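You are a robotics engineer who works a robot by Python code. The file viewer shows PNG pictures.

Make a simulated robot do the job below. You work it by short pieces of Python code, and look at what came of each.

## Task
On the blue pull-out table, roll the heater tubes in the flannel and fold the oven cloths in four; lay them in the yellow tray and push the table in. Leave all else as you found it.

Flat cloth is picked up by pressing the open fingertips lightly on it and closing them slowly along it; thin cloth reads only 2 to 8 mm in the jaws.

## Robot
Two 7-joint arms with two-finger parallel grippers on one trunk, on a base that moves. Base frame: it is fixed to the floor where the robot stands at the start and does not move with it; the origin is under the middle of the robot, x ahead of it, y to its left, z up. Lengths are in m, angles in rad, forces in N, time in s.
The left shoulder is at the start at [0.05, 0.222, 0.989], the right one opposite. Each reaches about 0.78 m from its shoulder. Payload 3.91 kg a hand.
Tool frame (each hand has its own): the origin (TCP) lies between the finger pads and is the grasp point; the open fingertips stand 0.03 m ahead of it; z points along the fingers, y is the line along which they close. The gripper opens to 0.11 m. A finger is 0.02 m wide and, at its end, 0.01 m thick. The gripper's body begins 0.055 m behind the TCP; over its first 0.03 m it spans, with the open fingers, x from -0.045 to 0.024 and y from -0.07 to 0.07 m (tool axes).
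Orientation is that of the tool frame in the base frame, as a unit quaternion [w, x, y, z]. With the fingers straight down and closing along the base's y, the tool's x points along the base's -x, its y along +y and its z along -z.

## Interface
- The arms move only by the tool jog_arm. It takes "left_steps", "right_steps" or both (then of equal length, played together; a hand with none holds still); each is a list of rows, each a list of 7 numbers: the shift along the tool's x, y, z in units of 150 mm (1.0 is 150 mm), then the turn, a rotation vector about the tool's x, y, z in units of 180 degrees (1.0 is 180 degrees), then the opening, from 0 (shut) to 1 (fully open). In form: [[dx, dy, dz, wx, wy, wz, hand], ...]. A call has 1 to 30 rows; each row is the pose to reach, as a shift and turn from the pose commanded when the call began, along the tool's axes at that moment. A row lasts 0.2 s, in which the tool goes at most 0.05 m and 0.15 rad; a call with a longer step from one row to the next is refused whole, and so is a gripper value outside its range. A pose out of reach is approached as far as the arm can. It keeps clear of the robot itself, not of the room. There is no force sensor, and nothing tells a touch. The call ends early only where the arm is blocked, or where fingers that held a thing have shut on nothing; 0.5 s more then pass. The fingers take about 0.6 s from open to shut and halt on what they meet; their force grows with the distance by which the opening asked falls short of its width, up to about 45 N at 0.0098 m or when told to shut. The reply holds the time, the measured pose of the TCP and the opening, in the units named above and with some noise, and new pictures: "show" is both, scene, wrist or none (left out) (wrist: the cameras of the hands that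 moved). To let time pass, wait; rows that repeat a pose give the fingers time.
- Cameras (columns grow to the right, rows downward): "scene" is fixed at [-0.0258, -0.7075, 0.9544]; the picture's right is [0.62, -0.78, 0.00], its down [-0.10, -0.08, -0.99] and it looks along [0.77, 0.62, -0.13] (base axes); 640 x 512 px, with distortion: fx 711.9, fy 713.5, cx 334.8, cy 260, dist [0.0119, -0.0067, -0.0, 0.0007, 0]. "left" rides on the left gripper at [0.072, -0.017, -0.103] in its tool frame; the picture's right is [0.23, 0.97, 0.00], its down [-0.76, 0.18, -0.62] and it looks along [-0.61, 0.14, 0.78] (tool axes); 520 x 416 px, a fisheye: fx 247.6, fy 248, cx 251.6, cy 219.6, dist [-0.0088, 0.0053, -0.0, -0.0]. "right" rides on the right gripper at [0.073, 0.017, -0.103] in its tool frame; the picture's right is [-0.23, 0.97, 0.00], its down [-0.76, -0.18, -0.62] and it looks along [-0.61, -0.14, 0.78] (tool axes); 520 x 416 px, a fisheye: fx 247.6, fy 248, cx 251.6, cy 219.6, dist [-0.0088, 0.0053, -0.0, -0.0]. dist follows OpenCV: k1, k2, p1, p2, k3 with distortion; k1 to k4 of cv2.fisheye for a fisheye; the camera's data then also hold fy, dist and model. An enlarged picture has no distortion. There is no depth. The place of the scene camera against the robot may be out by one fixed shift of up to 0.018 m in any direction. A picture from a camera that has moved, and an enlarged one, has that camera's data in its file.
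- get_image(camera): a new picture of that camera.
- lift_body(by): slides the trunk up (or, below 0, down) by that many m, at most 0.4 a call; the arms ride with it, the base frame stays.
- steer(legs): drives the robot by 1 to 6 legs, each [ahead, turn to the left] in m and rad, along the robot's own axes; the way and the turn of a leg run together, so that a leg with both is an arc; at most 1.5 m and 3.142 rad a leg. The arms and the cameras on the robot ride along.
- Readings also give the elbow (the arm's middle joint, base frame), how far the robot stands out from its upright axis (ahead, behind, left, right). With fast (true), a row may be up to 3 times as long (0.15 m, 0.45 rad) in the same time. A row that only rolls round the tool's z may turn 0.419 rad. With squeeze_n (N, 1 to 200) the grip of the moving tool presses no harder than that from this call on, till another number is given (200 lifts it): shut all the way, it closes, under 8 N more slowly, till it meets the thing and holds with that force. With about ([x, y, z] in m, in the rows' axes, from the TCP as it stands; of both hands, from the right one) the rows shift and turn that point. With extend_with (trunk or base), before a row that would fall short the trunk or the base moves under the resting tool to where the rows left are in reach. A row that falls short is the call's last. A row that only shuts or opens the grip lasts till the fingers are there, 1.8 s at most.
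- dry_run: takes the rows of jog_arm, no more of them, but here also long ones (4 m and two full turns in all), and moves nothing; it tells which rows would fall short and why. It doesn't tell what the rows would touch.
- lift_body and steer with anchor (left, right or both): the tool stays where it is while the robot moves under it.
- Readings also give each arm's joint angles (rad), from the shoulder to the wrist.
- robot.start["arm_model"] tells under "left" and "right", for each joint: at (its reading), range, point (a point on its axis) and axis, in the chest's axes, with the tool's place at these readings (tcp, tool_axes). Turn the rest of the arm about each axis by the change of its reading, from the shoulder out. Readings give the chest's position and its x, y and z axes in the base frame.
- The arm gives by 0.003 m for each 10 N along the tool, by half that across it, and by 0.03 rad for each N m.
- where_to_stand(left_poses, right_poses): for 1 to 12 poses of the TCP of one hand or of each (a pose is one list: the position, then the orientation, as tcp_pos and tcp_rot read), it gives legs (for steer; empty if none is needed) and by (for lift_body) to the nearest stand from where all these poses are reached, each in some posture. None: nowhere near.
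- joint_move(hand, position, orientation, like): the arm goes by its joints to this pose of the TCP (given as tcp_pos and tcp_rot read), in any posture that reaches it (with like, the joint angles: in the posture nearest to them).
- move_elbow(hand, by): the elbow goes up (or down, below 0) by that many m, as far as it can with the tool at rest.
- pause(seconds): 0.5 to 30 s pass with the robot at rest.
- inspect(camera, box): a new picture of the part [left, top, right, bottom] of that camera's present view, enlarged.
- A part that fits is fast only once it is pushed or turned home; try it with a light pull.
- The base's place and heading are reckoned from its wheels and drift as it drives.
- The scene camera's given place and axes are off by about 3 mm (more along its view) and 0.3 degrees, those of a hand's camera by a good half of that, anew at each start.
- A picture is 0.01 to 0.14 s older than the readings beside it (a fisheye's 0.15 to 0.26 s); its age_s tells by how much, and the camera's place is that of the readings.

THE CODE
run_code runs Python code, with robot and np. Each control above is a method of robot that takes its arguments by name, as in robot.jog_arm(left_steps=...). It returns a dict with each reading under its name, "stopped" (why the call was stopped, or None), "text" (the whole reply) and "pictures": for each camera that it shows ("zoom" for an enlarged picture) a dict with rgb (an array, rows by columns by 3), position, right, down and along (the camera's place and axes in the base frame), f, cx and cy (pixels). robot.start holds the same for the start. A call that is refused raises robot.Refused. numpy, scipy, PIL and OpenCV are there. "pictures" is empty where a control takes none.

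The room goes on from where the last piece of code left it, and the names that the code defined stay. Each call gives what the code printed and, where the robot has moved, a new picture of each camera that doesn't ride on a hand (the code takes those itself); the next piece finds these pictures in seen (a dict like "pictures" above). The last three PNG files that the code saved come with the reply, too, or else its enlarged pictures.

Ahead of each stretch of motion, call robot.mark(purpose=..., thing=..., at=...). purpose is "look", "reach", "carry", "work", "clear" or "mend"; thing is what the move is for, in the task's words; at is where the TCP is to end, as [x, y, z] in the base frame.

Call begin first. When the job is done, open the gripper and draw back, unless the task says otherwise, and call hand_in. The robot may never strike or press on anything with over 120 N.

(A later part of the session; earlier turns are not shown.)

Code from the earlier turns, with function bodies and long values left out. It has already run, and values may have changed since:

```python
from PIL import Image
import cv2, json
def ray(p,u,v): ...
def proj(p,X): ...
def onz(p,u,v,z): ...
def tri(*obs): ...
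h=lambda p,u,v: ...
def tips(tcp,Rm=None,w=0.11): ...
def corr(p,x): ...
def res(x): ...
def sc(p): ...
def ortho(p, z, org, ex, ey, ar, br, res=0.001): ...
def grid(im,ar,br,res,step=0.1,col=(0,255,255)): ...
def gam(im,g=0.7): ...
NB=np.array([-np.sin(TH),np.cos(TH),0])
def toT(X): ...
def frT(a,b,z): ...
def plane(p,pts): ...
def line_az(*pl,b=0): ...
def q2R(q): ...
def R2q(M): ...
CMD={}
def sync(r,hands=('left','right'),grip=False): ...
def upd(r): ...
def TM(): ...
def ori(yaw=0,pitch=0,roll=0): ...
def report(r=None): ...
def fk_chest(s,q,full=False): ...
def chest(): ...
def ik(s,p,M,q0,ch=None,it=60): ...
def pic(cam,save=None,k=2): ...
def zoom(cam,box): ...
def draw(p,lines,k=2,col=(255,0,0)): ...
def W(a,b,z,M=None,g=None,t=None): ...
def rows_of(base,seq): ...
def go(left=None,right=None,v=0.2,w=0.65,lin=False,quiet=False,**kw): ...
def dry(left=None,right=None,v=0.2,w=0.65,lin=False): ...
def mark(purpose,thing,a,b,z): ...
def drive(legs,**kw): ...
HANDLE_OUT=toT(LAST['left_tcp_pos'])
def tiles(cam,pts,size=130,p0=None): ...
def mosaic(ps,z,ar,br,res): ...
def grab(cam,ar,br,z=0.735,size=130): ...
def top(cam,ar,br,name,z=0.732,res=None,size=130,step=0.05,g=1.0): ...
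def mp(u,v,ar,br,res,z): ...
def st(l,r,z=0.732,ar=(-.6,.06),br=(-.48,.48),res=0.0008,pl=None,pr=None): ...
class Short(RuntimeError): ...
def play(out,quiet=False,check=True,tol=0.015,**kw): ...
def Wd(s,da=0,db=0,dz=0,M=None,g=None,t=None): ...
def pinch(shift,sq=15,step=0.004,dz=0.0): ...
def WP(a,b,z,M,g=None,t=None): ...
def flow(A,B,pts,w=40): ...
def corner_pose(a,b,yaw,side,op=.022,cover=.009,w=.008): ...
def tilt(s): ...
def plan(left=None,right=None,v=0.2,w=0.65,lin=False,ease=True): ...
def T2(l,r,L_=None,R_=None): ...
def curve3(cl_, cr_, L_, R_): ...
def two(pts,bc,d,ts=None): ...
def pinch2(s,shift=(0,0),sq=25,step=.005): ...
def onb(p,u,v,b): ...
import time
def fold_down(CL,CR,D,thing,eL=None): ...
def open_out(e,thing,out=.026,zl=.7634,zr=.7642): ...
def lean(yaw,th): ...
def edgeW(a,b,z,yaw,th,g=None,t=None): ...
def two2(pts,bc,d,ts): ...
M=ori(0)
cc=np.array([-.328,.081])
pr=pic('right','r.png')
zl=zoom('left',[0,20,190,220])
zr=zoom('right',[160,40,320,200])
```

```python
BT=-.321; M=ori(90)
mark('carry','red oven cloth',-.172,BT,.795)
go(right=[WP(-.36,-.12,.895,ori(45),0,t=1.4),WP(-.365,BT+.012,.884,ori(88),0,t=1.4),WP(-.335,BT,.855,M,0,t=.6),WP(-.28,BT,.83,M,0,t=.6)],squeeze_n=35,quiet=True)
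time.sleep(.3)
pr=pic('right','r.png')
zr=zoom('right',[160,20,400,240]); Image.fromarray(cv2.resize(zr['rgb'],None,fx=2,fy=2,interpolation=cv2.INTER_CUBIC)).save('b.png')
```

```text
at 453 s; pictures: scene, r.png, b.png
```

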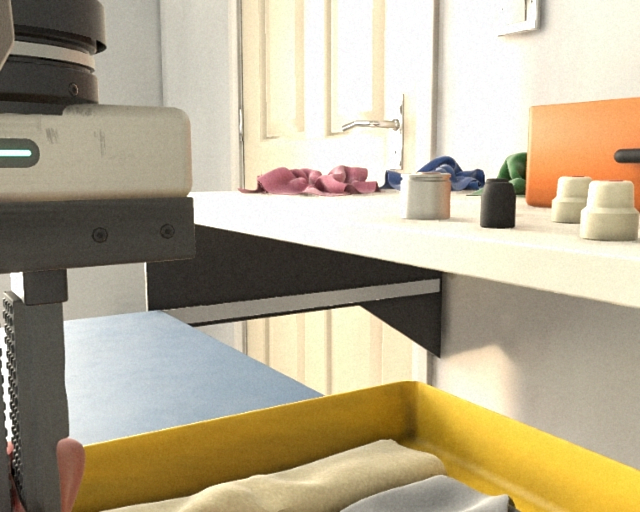

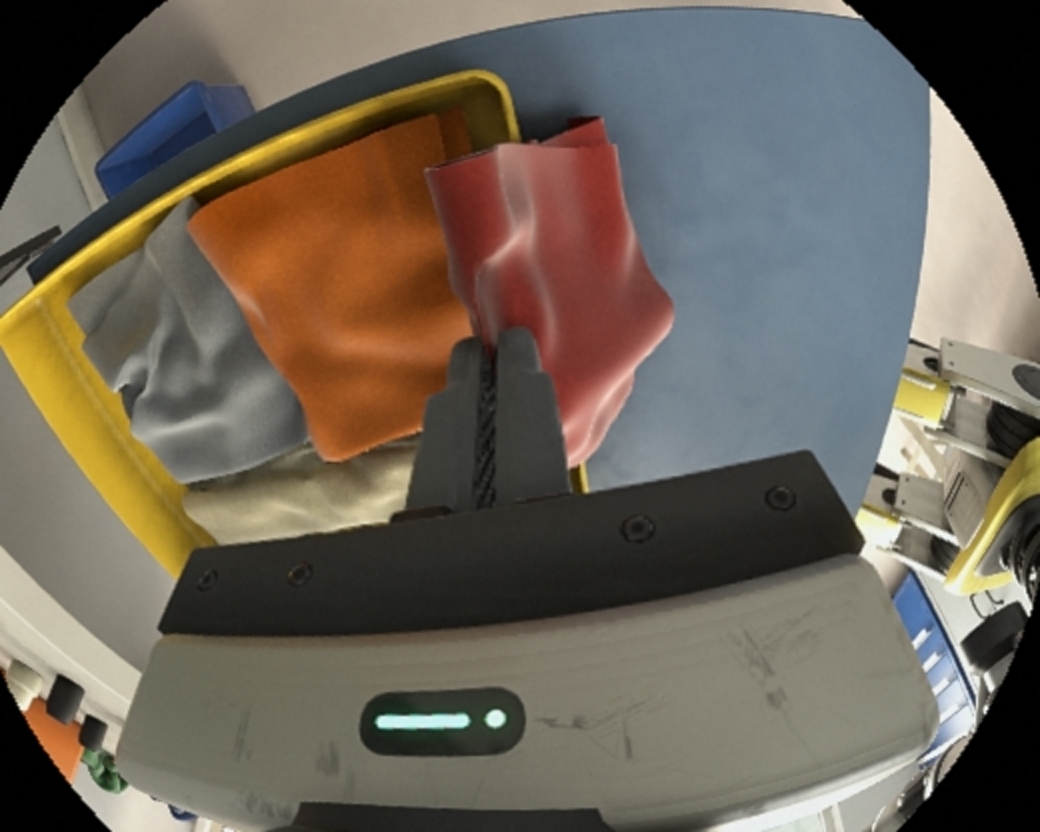

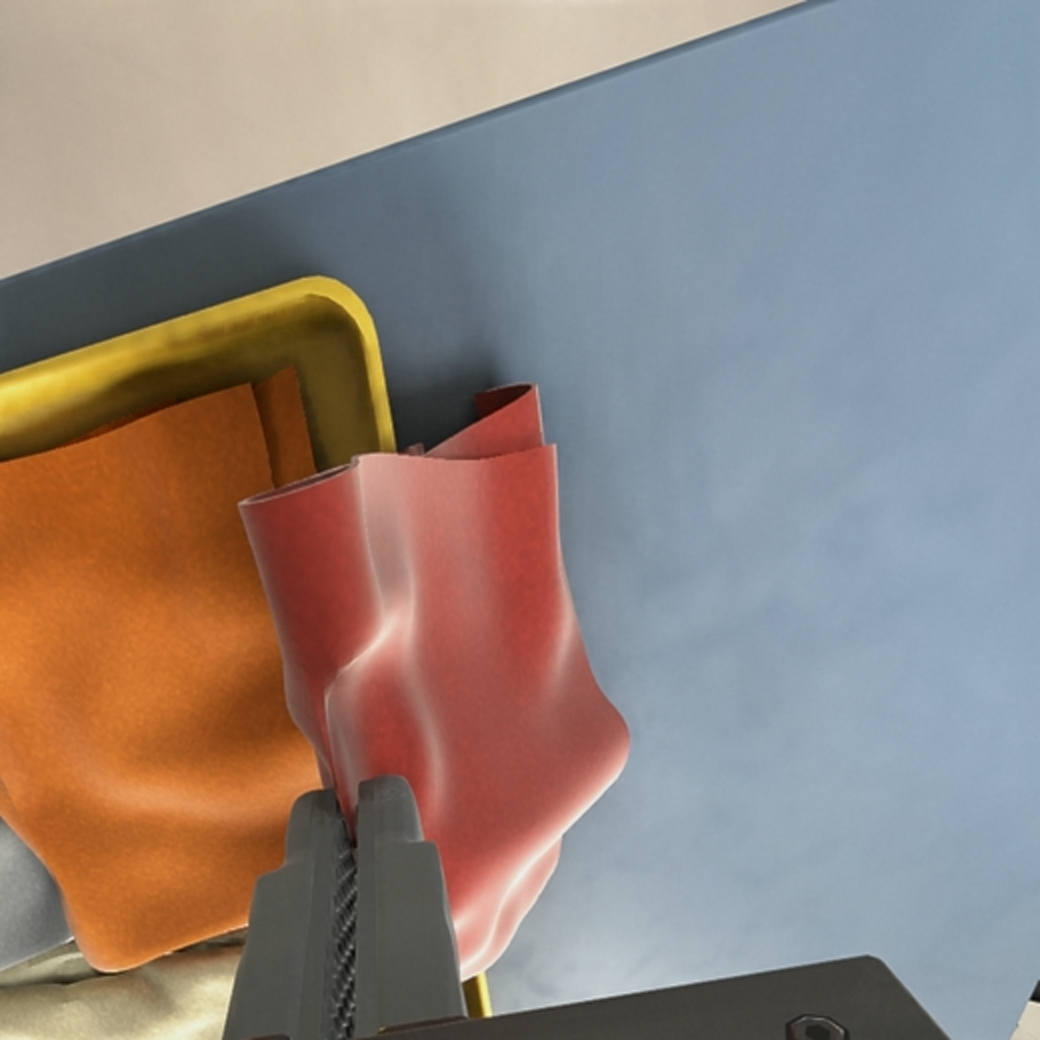

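```python
go(right=[WP(-.225,BT,.814,M,0,t=.8),WP(-.186,BT,.79,M,0,t=.6),WP(-.168,BT,.768,M,0,t=.6)],squeeze_n=35)
time.sleep(.4)
pr=pic('right','r.png')
im=top('right',(-0.33,-0.03),(-0.45,-0.13),'t.png',z=.752,step=.02)
```

```text
left T [-0.3584  0.2842  0.851 ] err [ 0.0016 -0.0008  0.001 ] rot err 0.009 w 0.0398 q [2.018, 0.883, -1.957, 1.967, -1.33, 1.44, -2.124] elb [-0.528  0.515  1.074]
right T [-0.1681 -0.3214  0.7966] err [-0.0001 -0.0004 -0.0014] rot err 0.007 w 0.0029 q [1.56, 0.609, -1.576, 0.607, 1.574, -1.553, -1.569] elb [-0.457 -0.301  0.99 ]
base [-0.7625  0.0751  0.    ] 0.02 chest [-0.2471, 0.0272, 0.9931] clock 455.2 stopped None
t.png res 0.0002909090909090909 a=-0.0300-v*res b=-0.1300-u*res
at 456 s; pictures: scene, r.png, t.png
```

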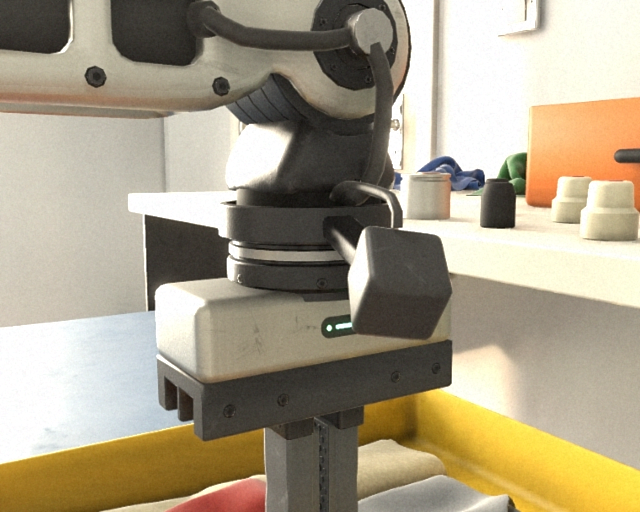

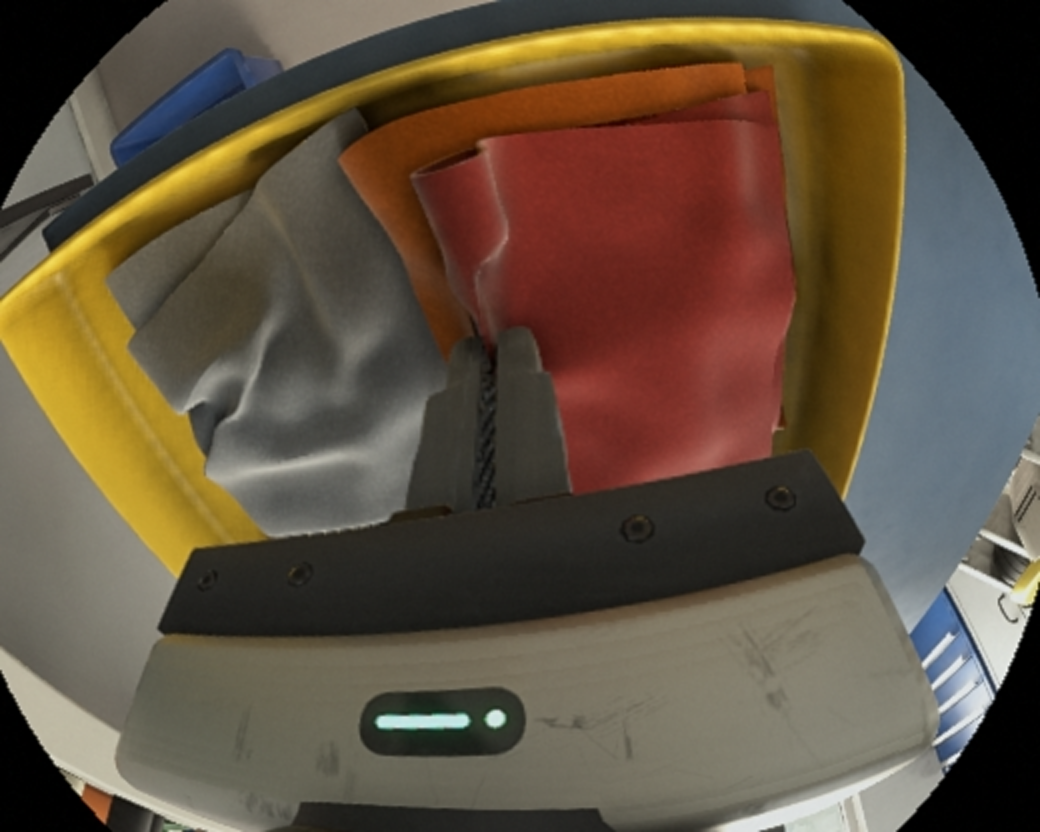

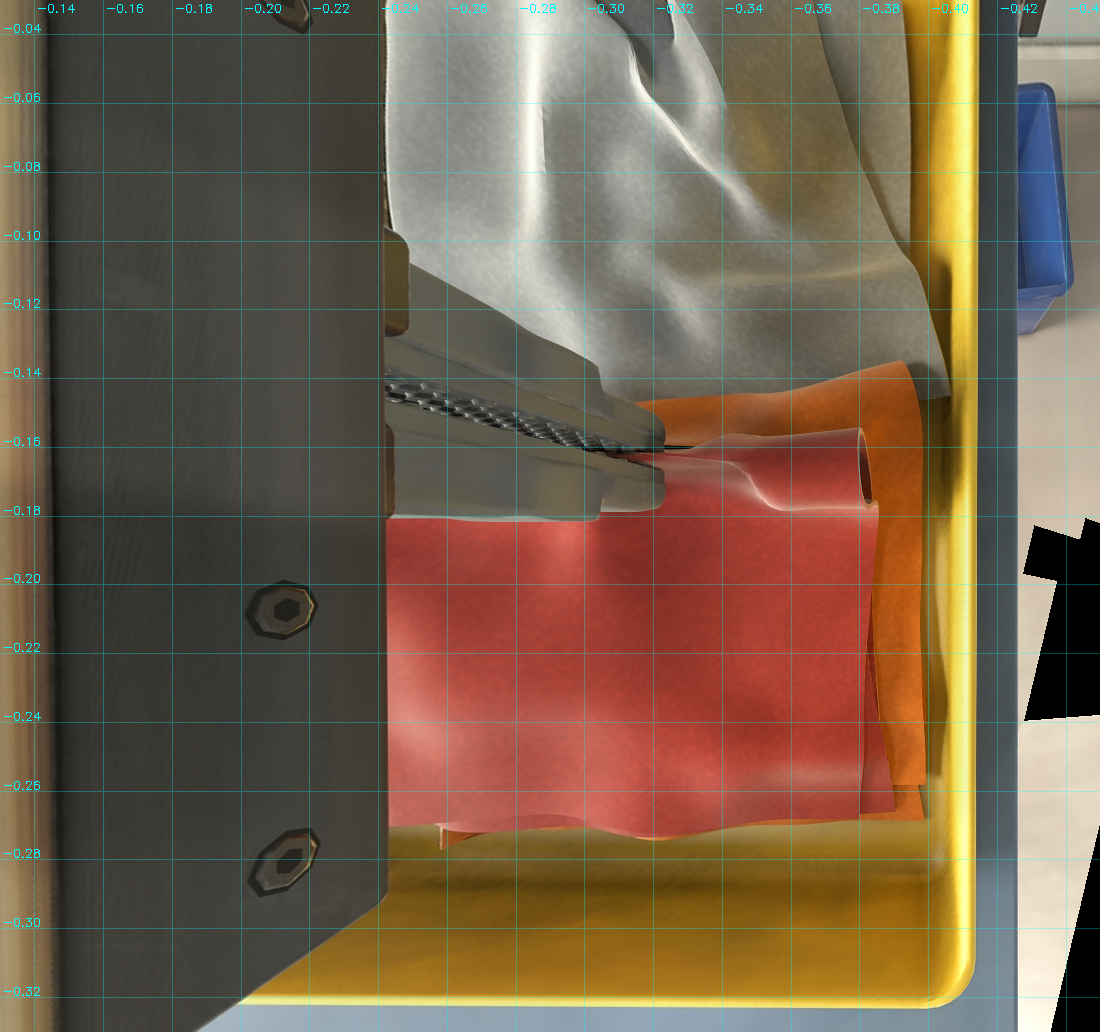

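```python
B2=BT-.006
mark('clear','red oven cloth',-.21,-.30,.885)
go(right=[WP(-.166,B2,.755,M,0,t=.4)],quiet=True,squeeze_n=35)
CMD['right'][2]=.004/.11
go(right=[WP(-.160,B2,.755,M,.016,t=.2),WP(-.152,B2,.756,M,.03,t=.2),WP(-.148,B2,.759,M,.034,t=.4),WP(-.155,B2,.80,M,.034,t=.4),WP(-.21,-.305,.855,ori(78),.04,t=.6)],lin=True)
time.sleep(.4)
pr=pic('right','r.png')
im=top('right',(-0.33,0.03),(-0.45,-0.13),'t.png',z=.752,step=.02)
```

```text
DRY: right hand would fall short: row 3, 4, 5 (row 3: joint 4 at its end (1 is at the shoulder); short by 0.005 m and 0.0 rad; another posture of the arm reaches the last pose; with extend_with the robot looks for a place from which the rows are in reach)
Traceback (most recent call last):
  File "code154", line 5, in <module>
    go(right=[WP(-.160,B2,.755,M,.016,t=.2),WP(-.152,B2,.756,M,.03,t=.2),WP(-.148,B2,.759,M,.034,t=.4),WP(-.155,B2,.80,M,.034,t=.4),WP(-.21,-.305,.855,ori(78),.04,t=.6)],lin=True)
    ~~^^^^^^^^^^^^^^^^^^^^^^^^^^^^^^^^^^^^^^^^^^^^^^^^^^^^^^^^^^^^^^^^^^^^^^^^^^^^^^^^^^^^^^^^^^^^^^^^^^^^^^^^^^^^^^^^^^^^^^^^^^^^^^^^^^^^^^^^^^^^^^^^^^^^^^^^^^^^^^^^^^^^^^^^^^^^^
  File "code9", line 57, in go
    return play(plan(left,right,v,w,lin),quiet=quiet,**kw)
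  File "code21", line 11, in play
    if 'every row is in reach' not in t: print('DRY:',t); raise Short('would fall short; not moved (rows %d-%d)'%(i,j))
                                                          ^^^^^^^^^^^^^^^^^^^^^^^^^^^^^^^^^^^^^^^^^^^^^^^^^^^^^^^^^^^^^
Short: would fall short; not moved (rows 0-10)
at 456 s; pictures: scene
```

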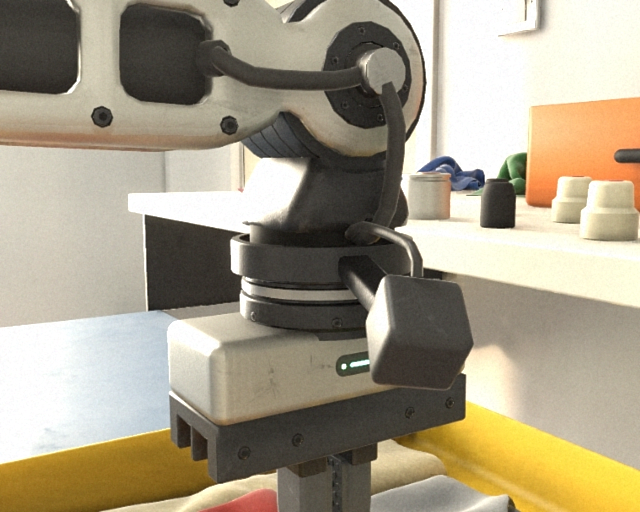

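```python
go(right=[WP(-.160,B2,.755,ori(90,2),.016,t=.2),WP(-.152,B2,.756,ori(90,4),.03,t=.2),WP(-.148,B2,.759,ori(90,5),.034,t=.4),WP(-.155,B2,.80,ori(90,4),.034,t=.4),WP(-.21,-.305,.855,ori(78),.04,t=.6)],lin=True)
time.sleep(.4)
pr=pic('right','r.png')
im=top('right',(-0.33,0.03),(-0.45,-0.13),'t.png',z=.752,step=.02)
```

```text
left T [-0.3583  0.2841  0.851 ] err [ 0.0017 -0.0009  0.001 ] rot err 0.009 w 0.0398 q [2.021, 0.883, -1.955, 1.965, -1.326, 1.443, -2.124] elb [-0.528  0.515  1.073]
right T [-0.2099 -0.3056  0.8836] err [ 0.0001 -0.0006 -0.0014] rot err 0.006 w 0.0398 q [1.749, 0.796, -1.604, 1.005, 1.621, -1.714, -1.148] elb [-0.493 -0.345  1.031]
base [-0.7625  0.0751  0.    ] 0.02 chest [-0.247, 0.0272, 0.9917] clock 458.8 stopped None
t.png res 0.00032727272727272726 a=0.0300-v*res b=-0.1300-u*res
at 459 s; pictures: scene, r.png, t.png
```

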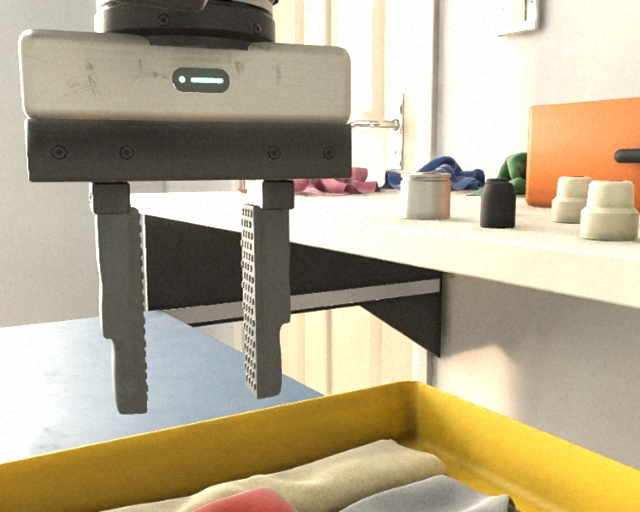

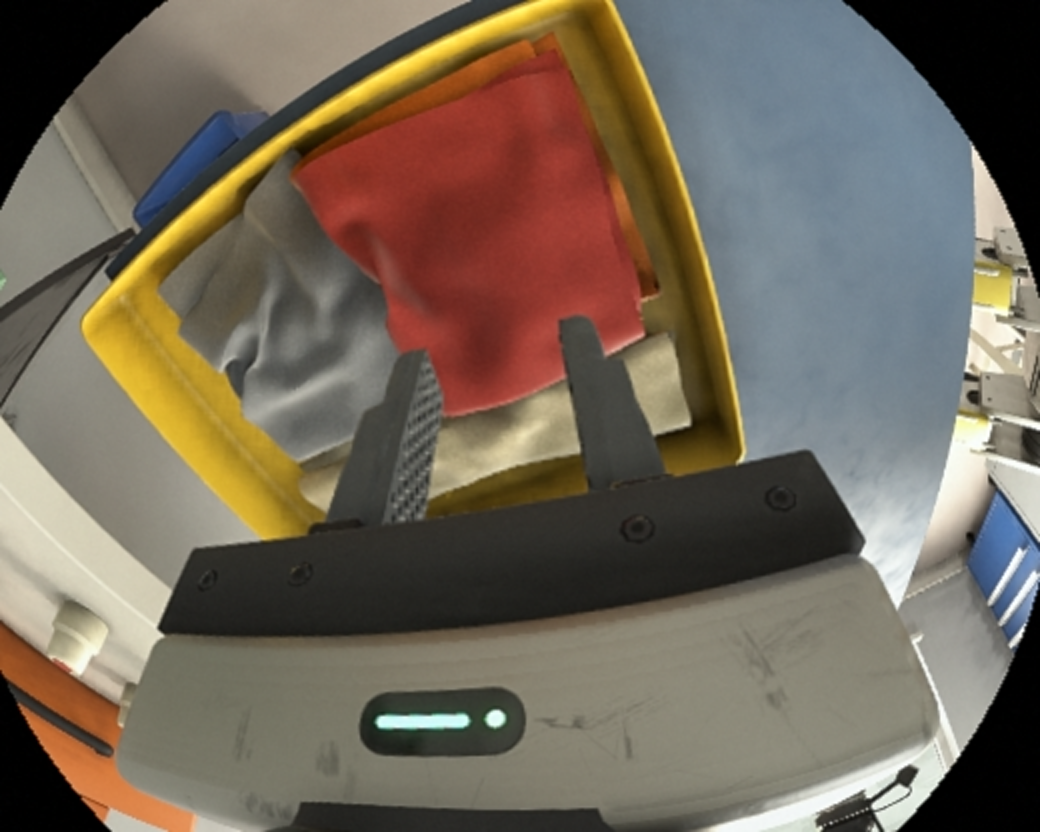

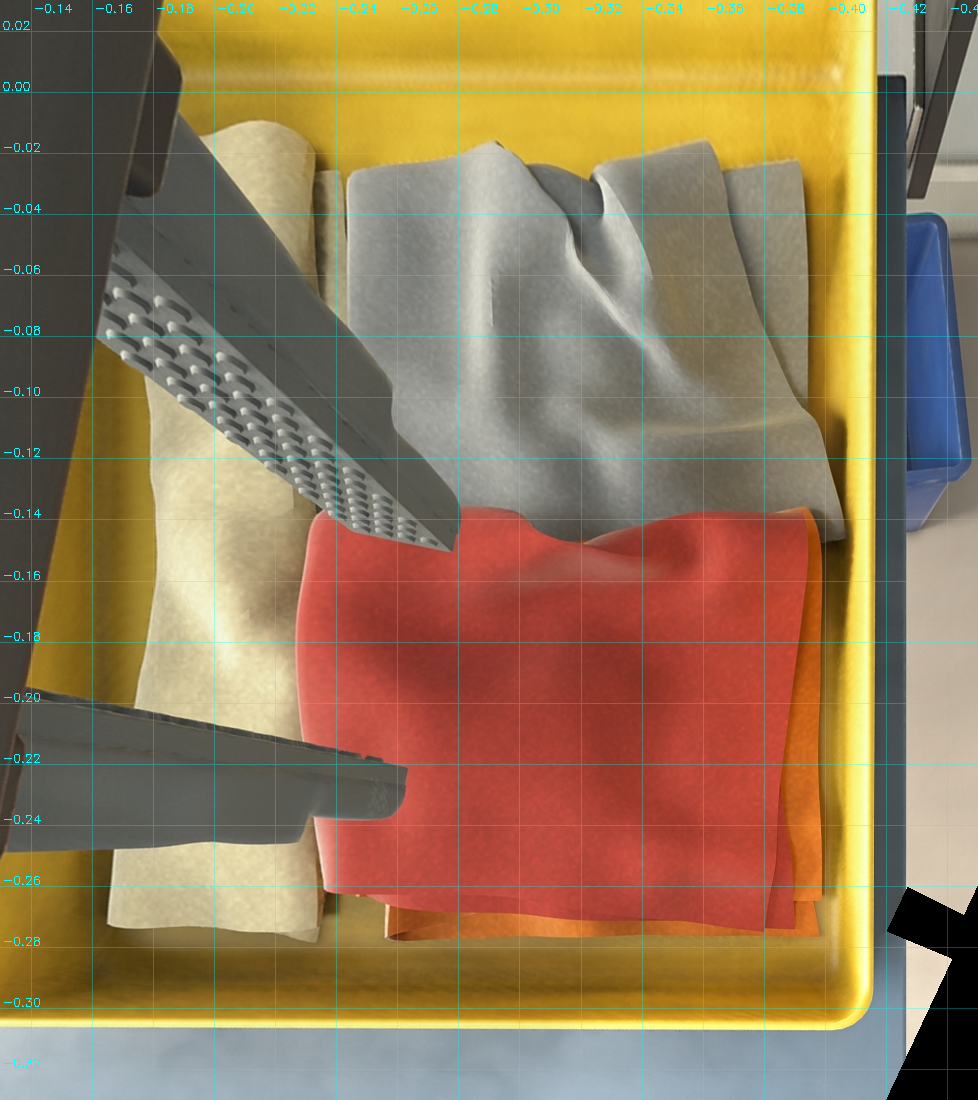

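```python
zr=zoom('right',[215,5,335,125]); Image.fromarray(cv2.resize(zr['rgb'],None,fx=2,fy=2,interpolation=cv2.INTER_CUBIC)).save('b.png')
zs=zoom('scene',[100,400,540,512]); Image.fromarray(cv2.resize(zs['rgb'],None,fx=2,fy=2,interpolation=cv2.INTER_CUBIC)).save('c.png')
ps=pic('scene')
for bb in (-.235,-.26,-.28):
    o,d=ray(ps,255,489); t=(bb-toT(o)[1])/(d@NB); print(toT(o+d*t))
pl=pic('left','l.png')
```

```text
[-0.153  -0.235   0.7738]
[-0.1652 -0.26    0.787 ]
[-0.1749 -0.28    0.7976]
at 459 s; pictures: b.png, c.png, l.png
```

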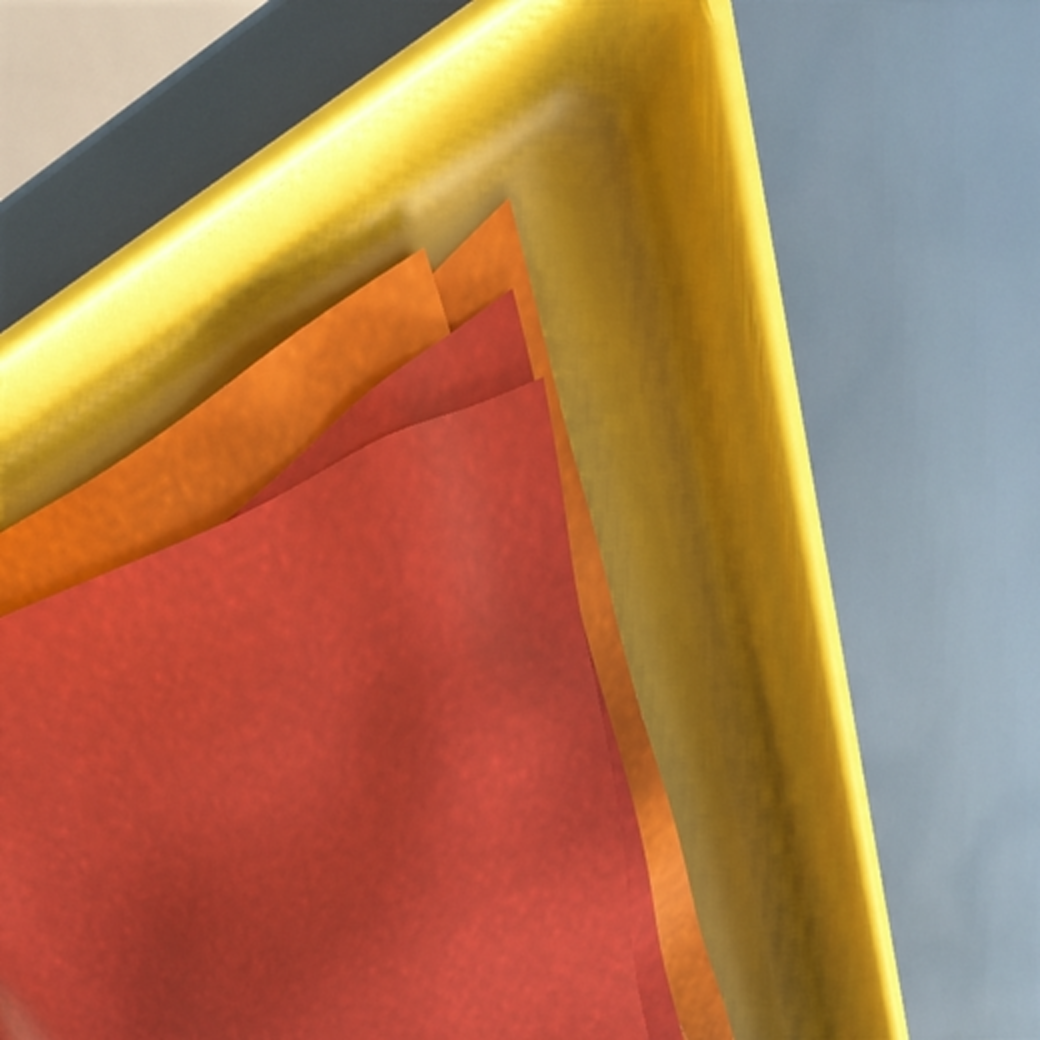

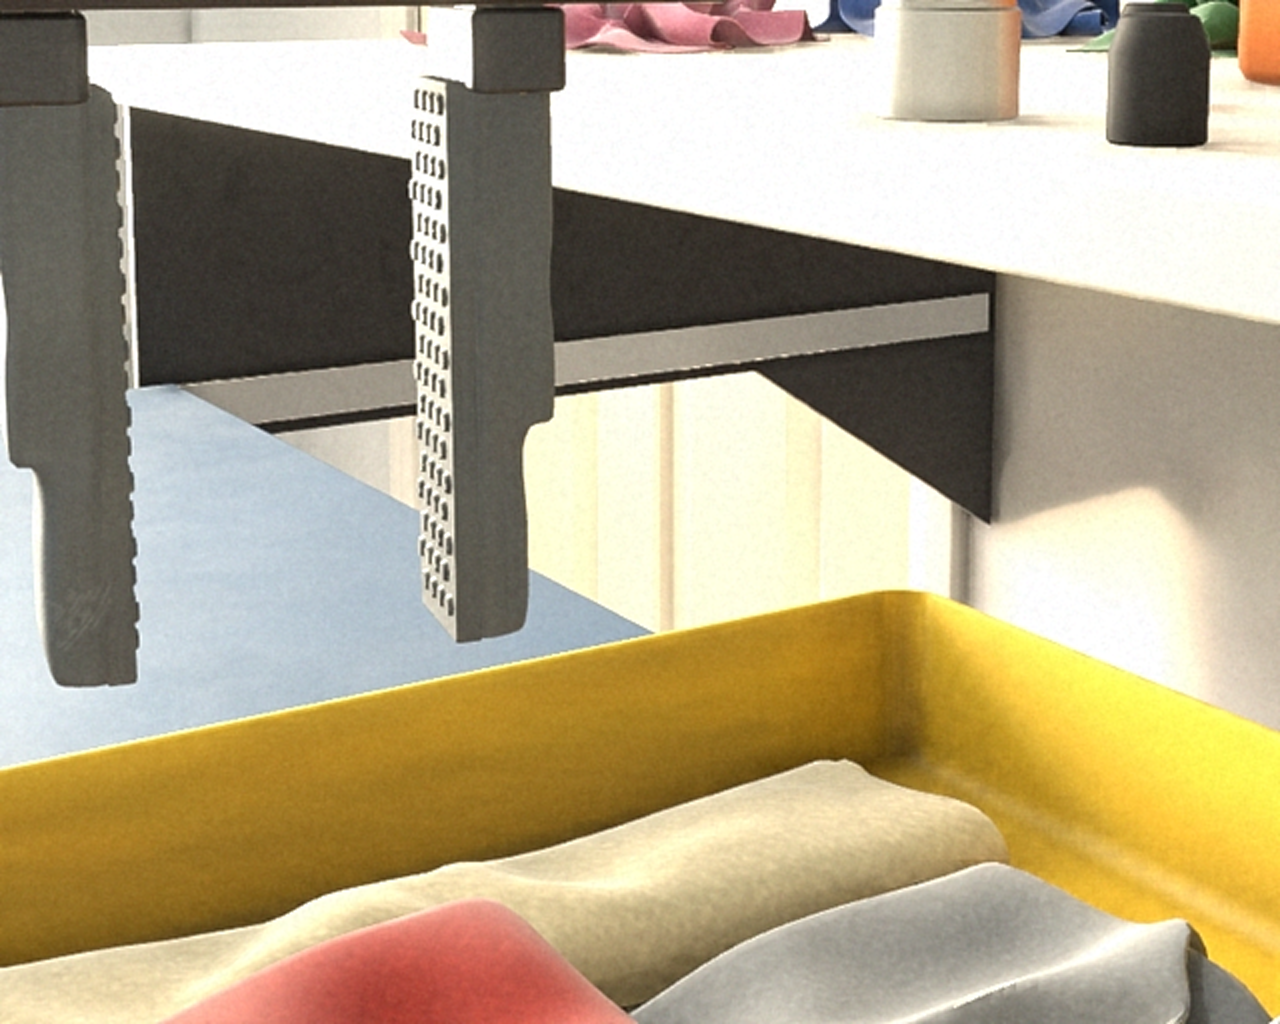

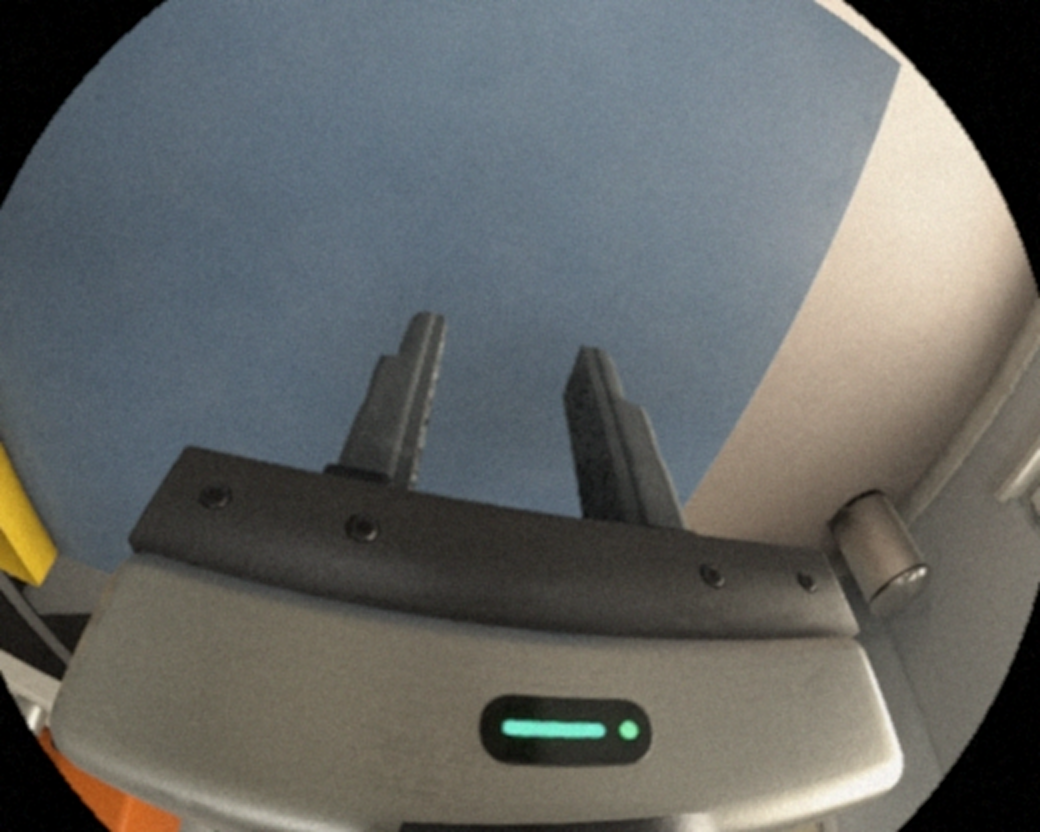

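```python
mark('clear','red oven cloth',-.37,-.345,.86)
dry(right=[W(-.29,-.335,.875,ori(50),.04,t=.8),W(-.37,-.345,.86,ori(15,8),.04,t=1.0)],left=[W(-.39,.22,.85,ori(35,5),.04,t=.8),W(-.44,.13,.84,ori(80,15),.04,t=1.0)])
go(right=[W(-.29,-.335,.875,ori(50),.04,t=.8),W(-.37,-.345,.86,ori(15,8),.04,t=1.0)],left=[W(-.39,.22,.85,ori(35,5),.04,t=.8),W(-.44,.13,.84,ori(80,15),.04,t=1.0)])
time.sleep(.3)
pr=pic('right','r.png'); pl=pic('left','l.png')
```

```text
DRY 13 rows: every row is in reach
left T [-0.4375  0.1288  0.8392] err [ 0.0025 -0.0012 -0.0008] rot err 0.008 w 0.0398 q [2.103, 0.396, -1.925, 2.267, -1.534, 1.232, 0.07] elb [-0.467  0.395  1.129]
right T [-0.3699 -0.3461  0.8589] err [ 0.0001 -0.0011 -0.0011] rot err 0.003 w 0.0398 q [1.751, 1.475, -1.578, 1.881, 1.583, -1.602, 0.145] elb [-0.664 -0.442  1.   ]
base [-0.7624  0.0751  0.    ] 0.02 chest [-0.247, 0.0272, 0.9919] clock 461.9 stopped None
at 462 s; pictures: scene, r.png, l.png
```

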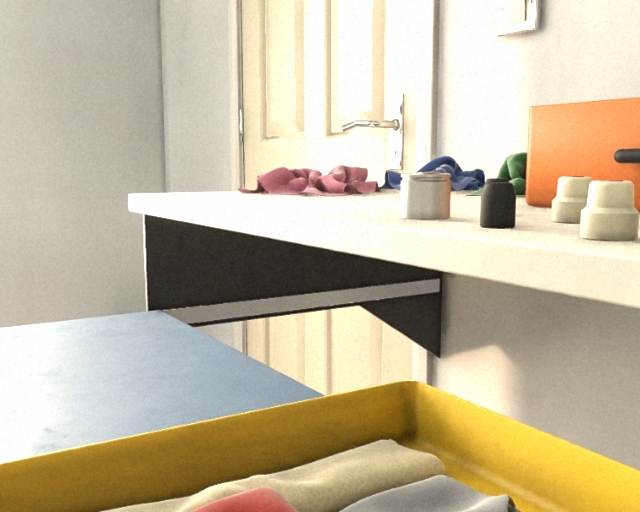

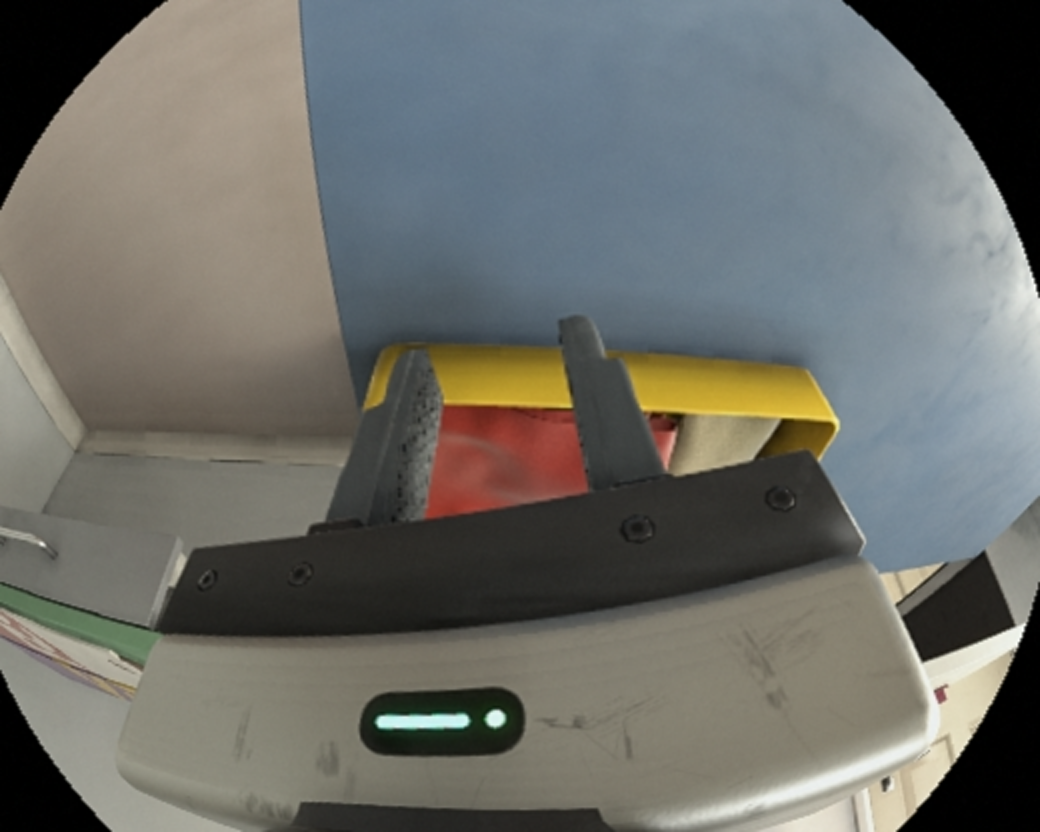

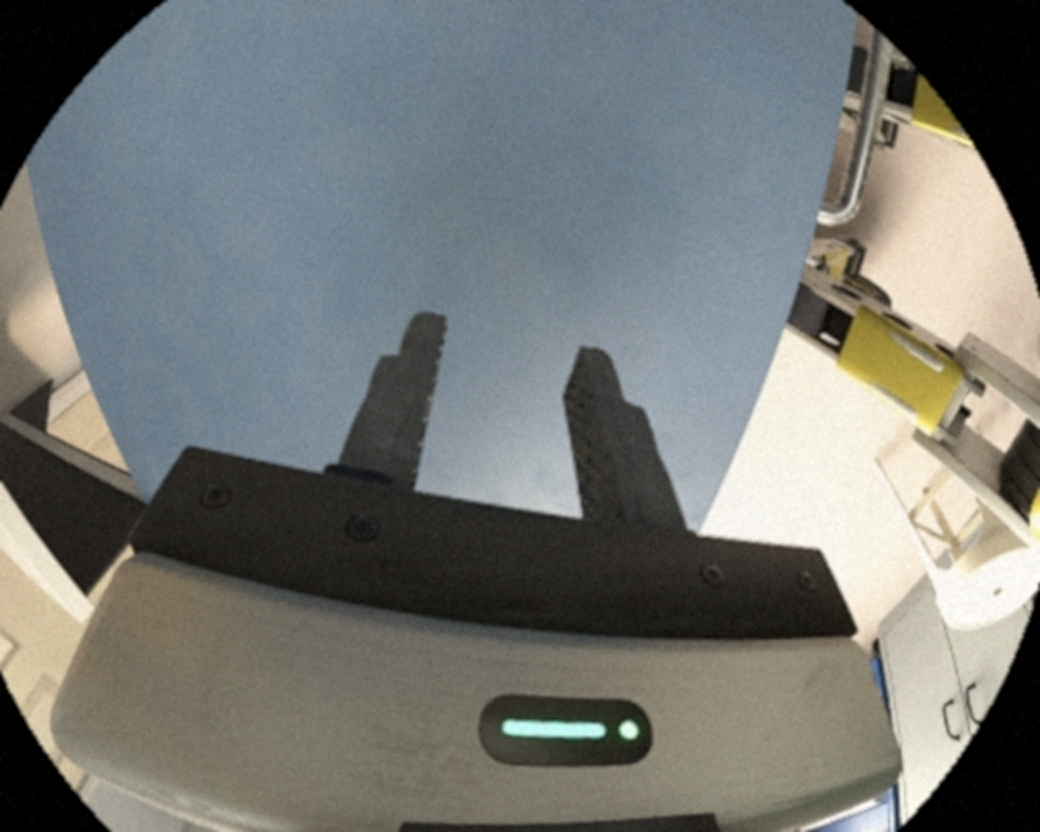

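```python
report()
p=pic('scene','s.png')
p=pic('right','r.png')
p=pic('left','l.png')
print(HANDLE_OUT)
```

```text
left T [-0.4375  0.1288  0.8392] err [ 0.0025 -0.0012 -0.0008] rot err 0.008 w 0.0398 q [2.103, 0.396, -1.925, 2.267, -1.534, 1.232, 0.07] elb [-0.467  0.395  1.129]
right T [-0.3699 -0.3461  0.8589] err [ 0.0001 -0.0011 -0.0011] rot err 0.003 w 0.0398 q [1.751, 1.475, -1.578, 1.881, 1.583, -1.602, 0.145] elb [-0.664 -0.442  1.   ]
base [-0.7624  0.0751  0.    ] 0.02 chest [-0.247, 0.0272, 0.9919] clock 461.9 stopped None
[-0.5801  0.0125  0.6934]
at 462 s; pictures: s.png, r.png, l.png
```

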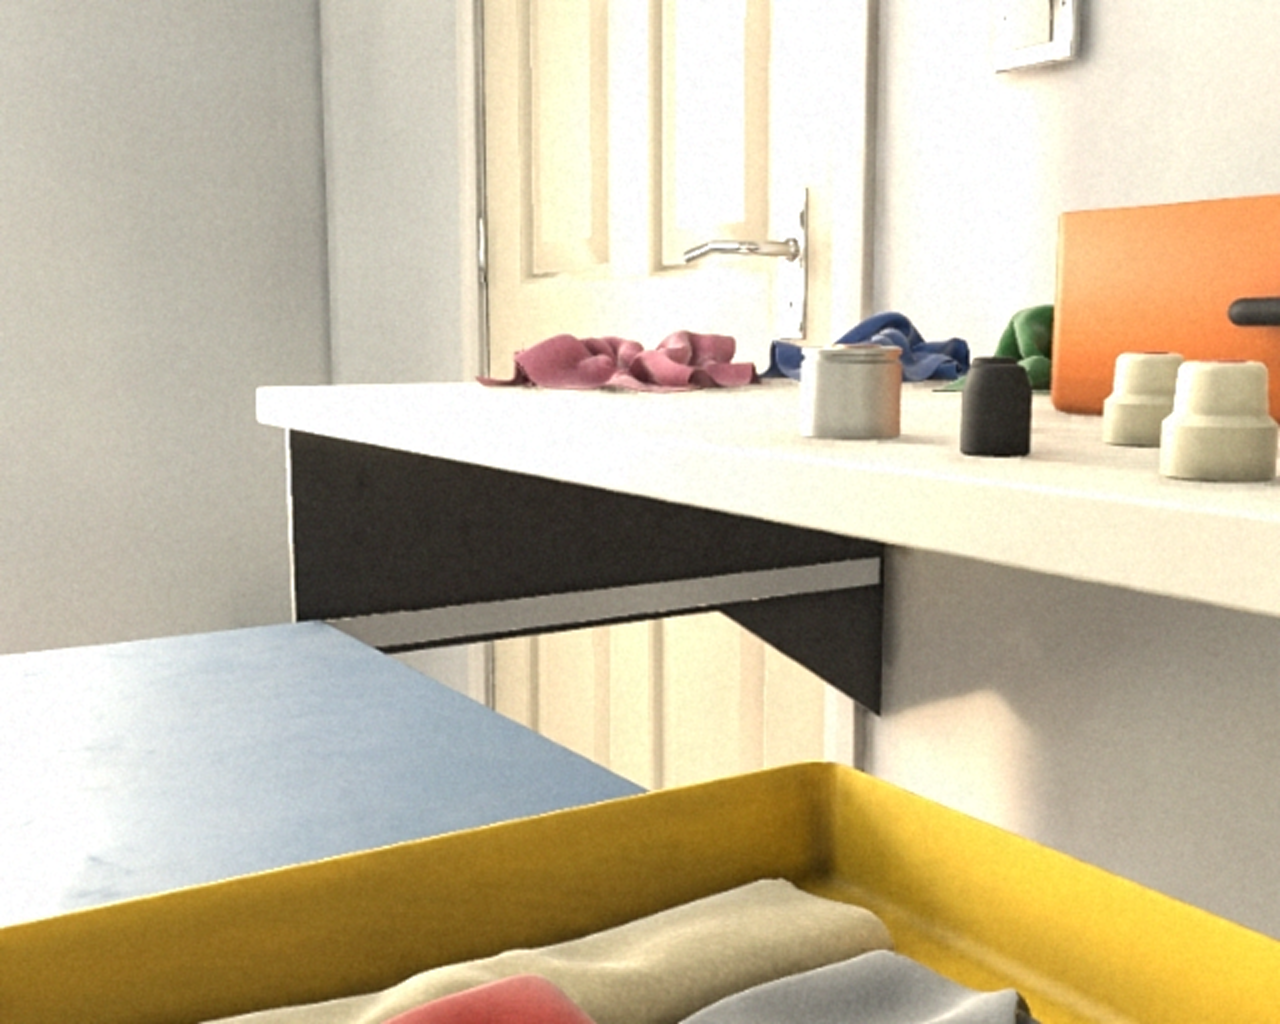

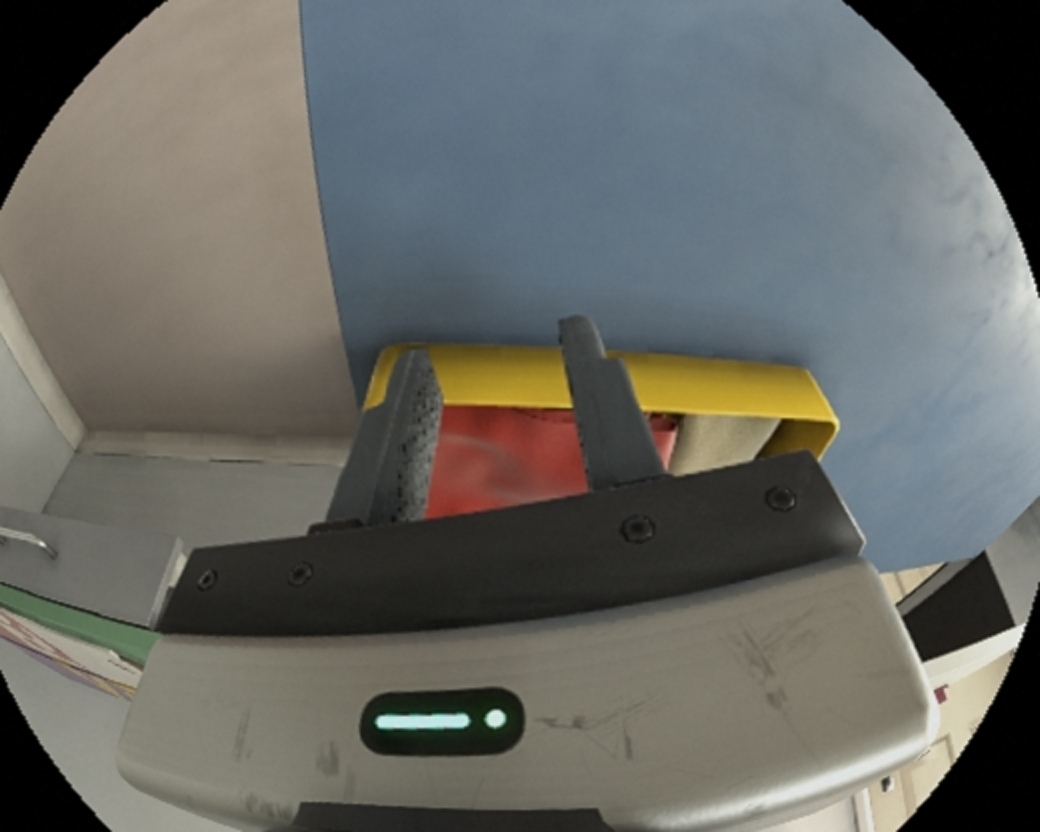

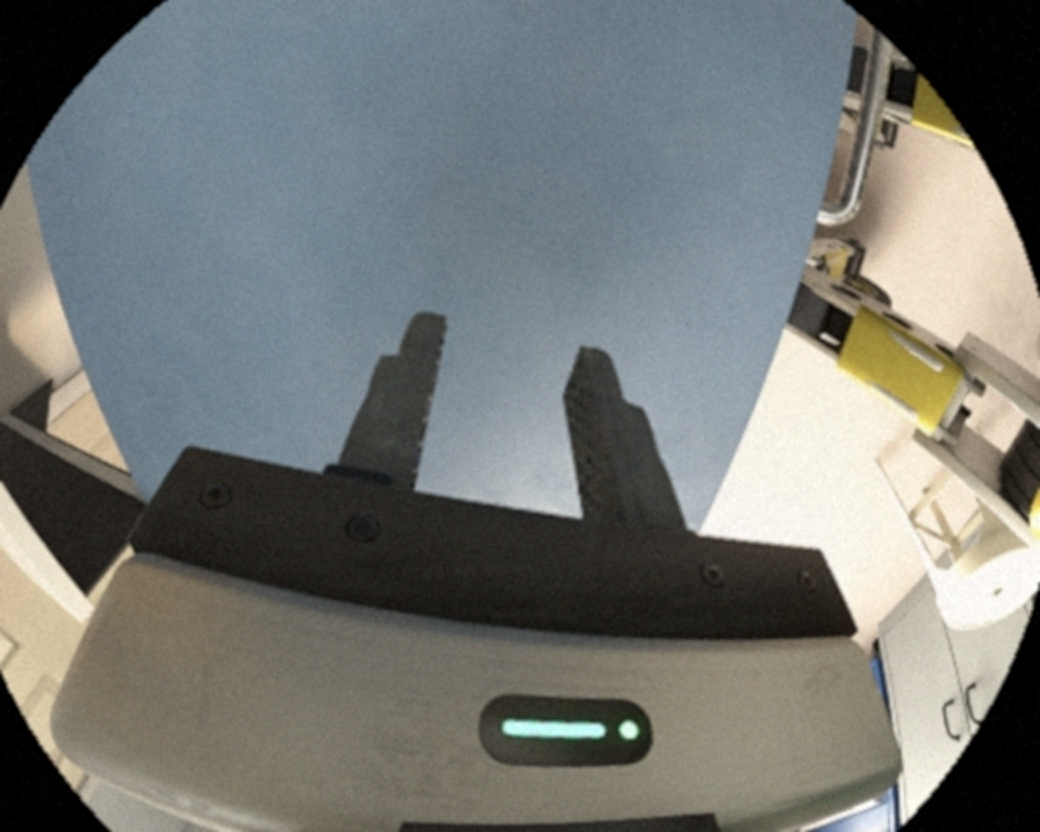

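```python
zoom('right',[200,170,360,270])
```

```text
at 462 s; pictures: 1251_zoom.png
```

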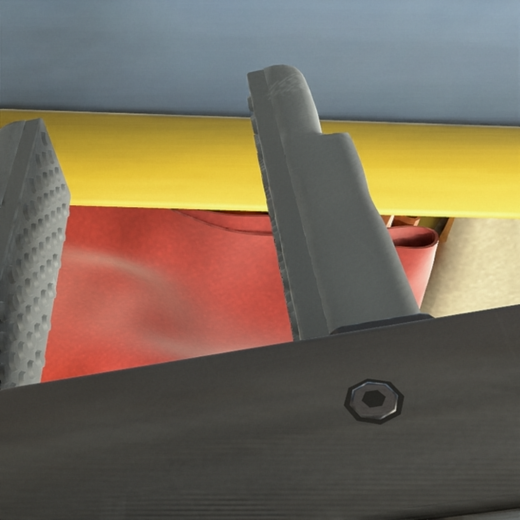

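```python
mark('reach','handle of the blue pull-out table',*HANDLE_OUT)
drive([[-0.10,0]])
MH=ori(90,45)
d=np.array([np.sin(np.radians(45)),0,-np.cos(np.radians(45))])
H=np.array(HANDLE_OUT)
pre=H-0.055*d
dry(left=[W(-0.60,0.05,0.79,ori(88,38),0.04),W(*pre,MH,0.04)])
dry(left=[W(*pre,MH,0.04),W(*H,MH,0.04),W(H[0]+0.30,H[1],H[2],MH,0.04)])
p=pic('left','l.png')
```

```text
left T [-0.5359  0.1301  0.8393] err [ 0.0017 -0.0006 -0.0008] rot err 0.009 w 0.0398 q [2.103, 0.401, -1.927, 2.274, -1.541, 1.227, 0.075] elb [-0.566  0.397  1.129]
right T [-0.466  -0.3445  0.8585] err [ 0.     -0.0004 -0.0016] rot err 0.003 w 0.0398 q [1.749, 1.475, -1.58, 1.883, 1.583, -1.6, 0.147] elb [-0.76  -0.442  1.   ]
base [-0.8605  0.0721  0.    ] 0.31 chest [-0.3395, 0.0581, 0.9919] clock 463.2 stopped None
DRY 7 rows: every row is in reach
DRY 19 rows: left hand would fall short: row 8, 9 (row 8: the arm would meet the robot's body; short by 0.026 m and 0.0 rad; another posture of the arm reaches the last pose; with extend_with the robot looks for a place from which the rows are in reach)
at 463 s; pictures: scene, l.png
```

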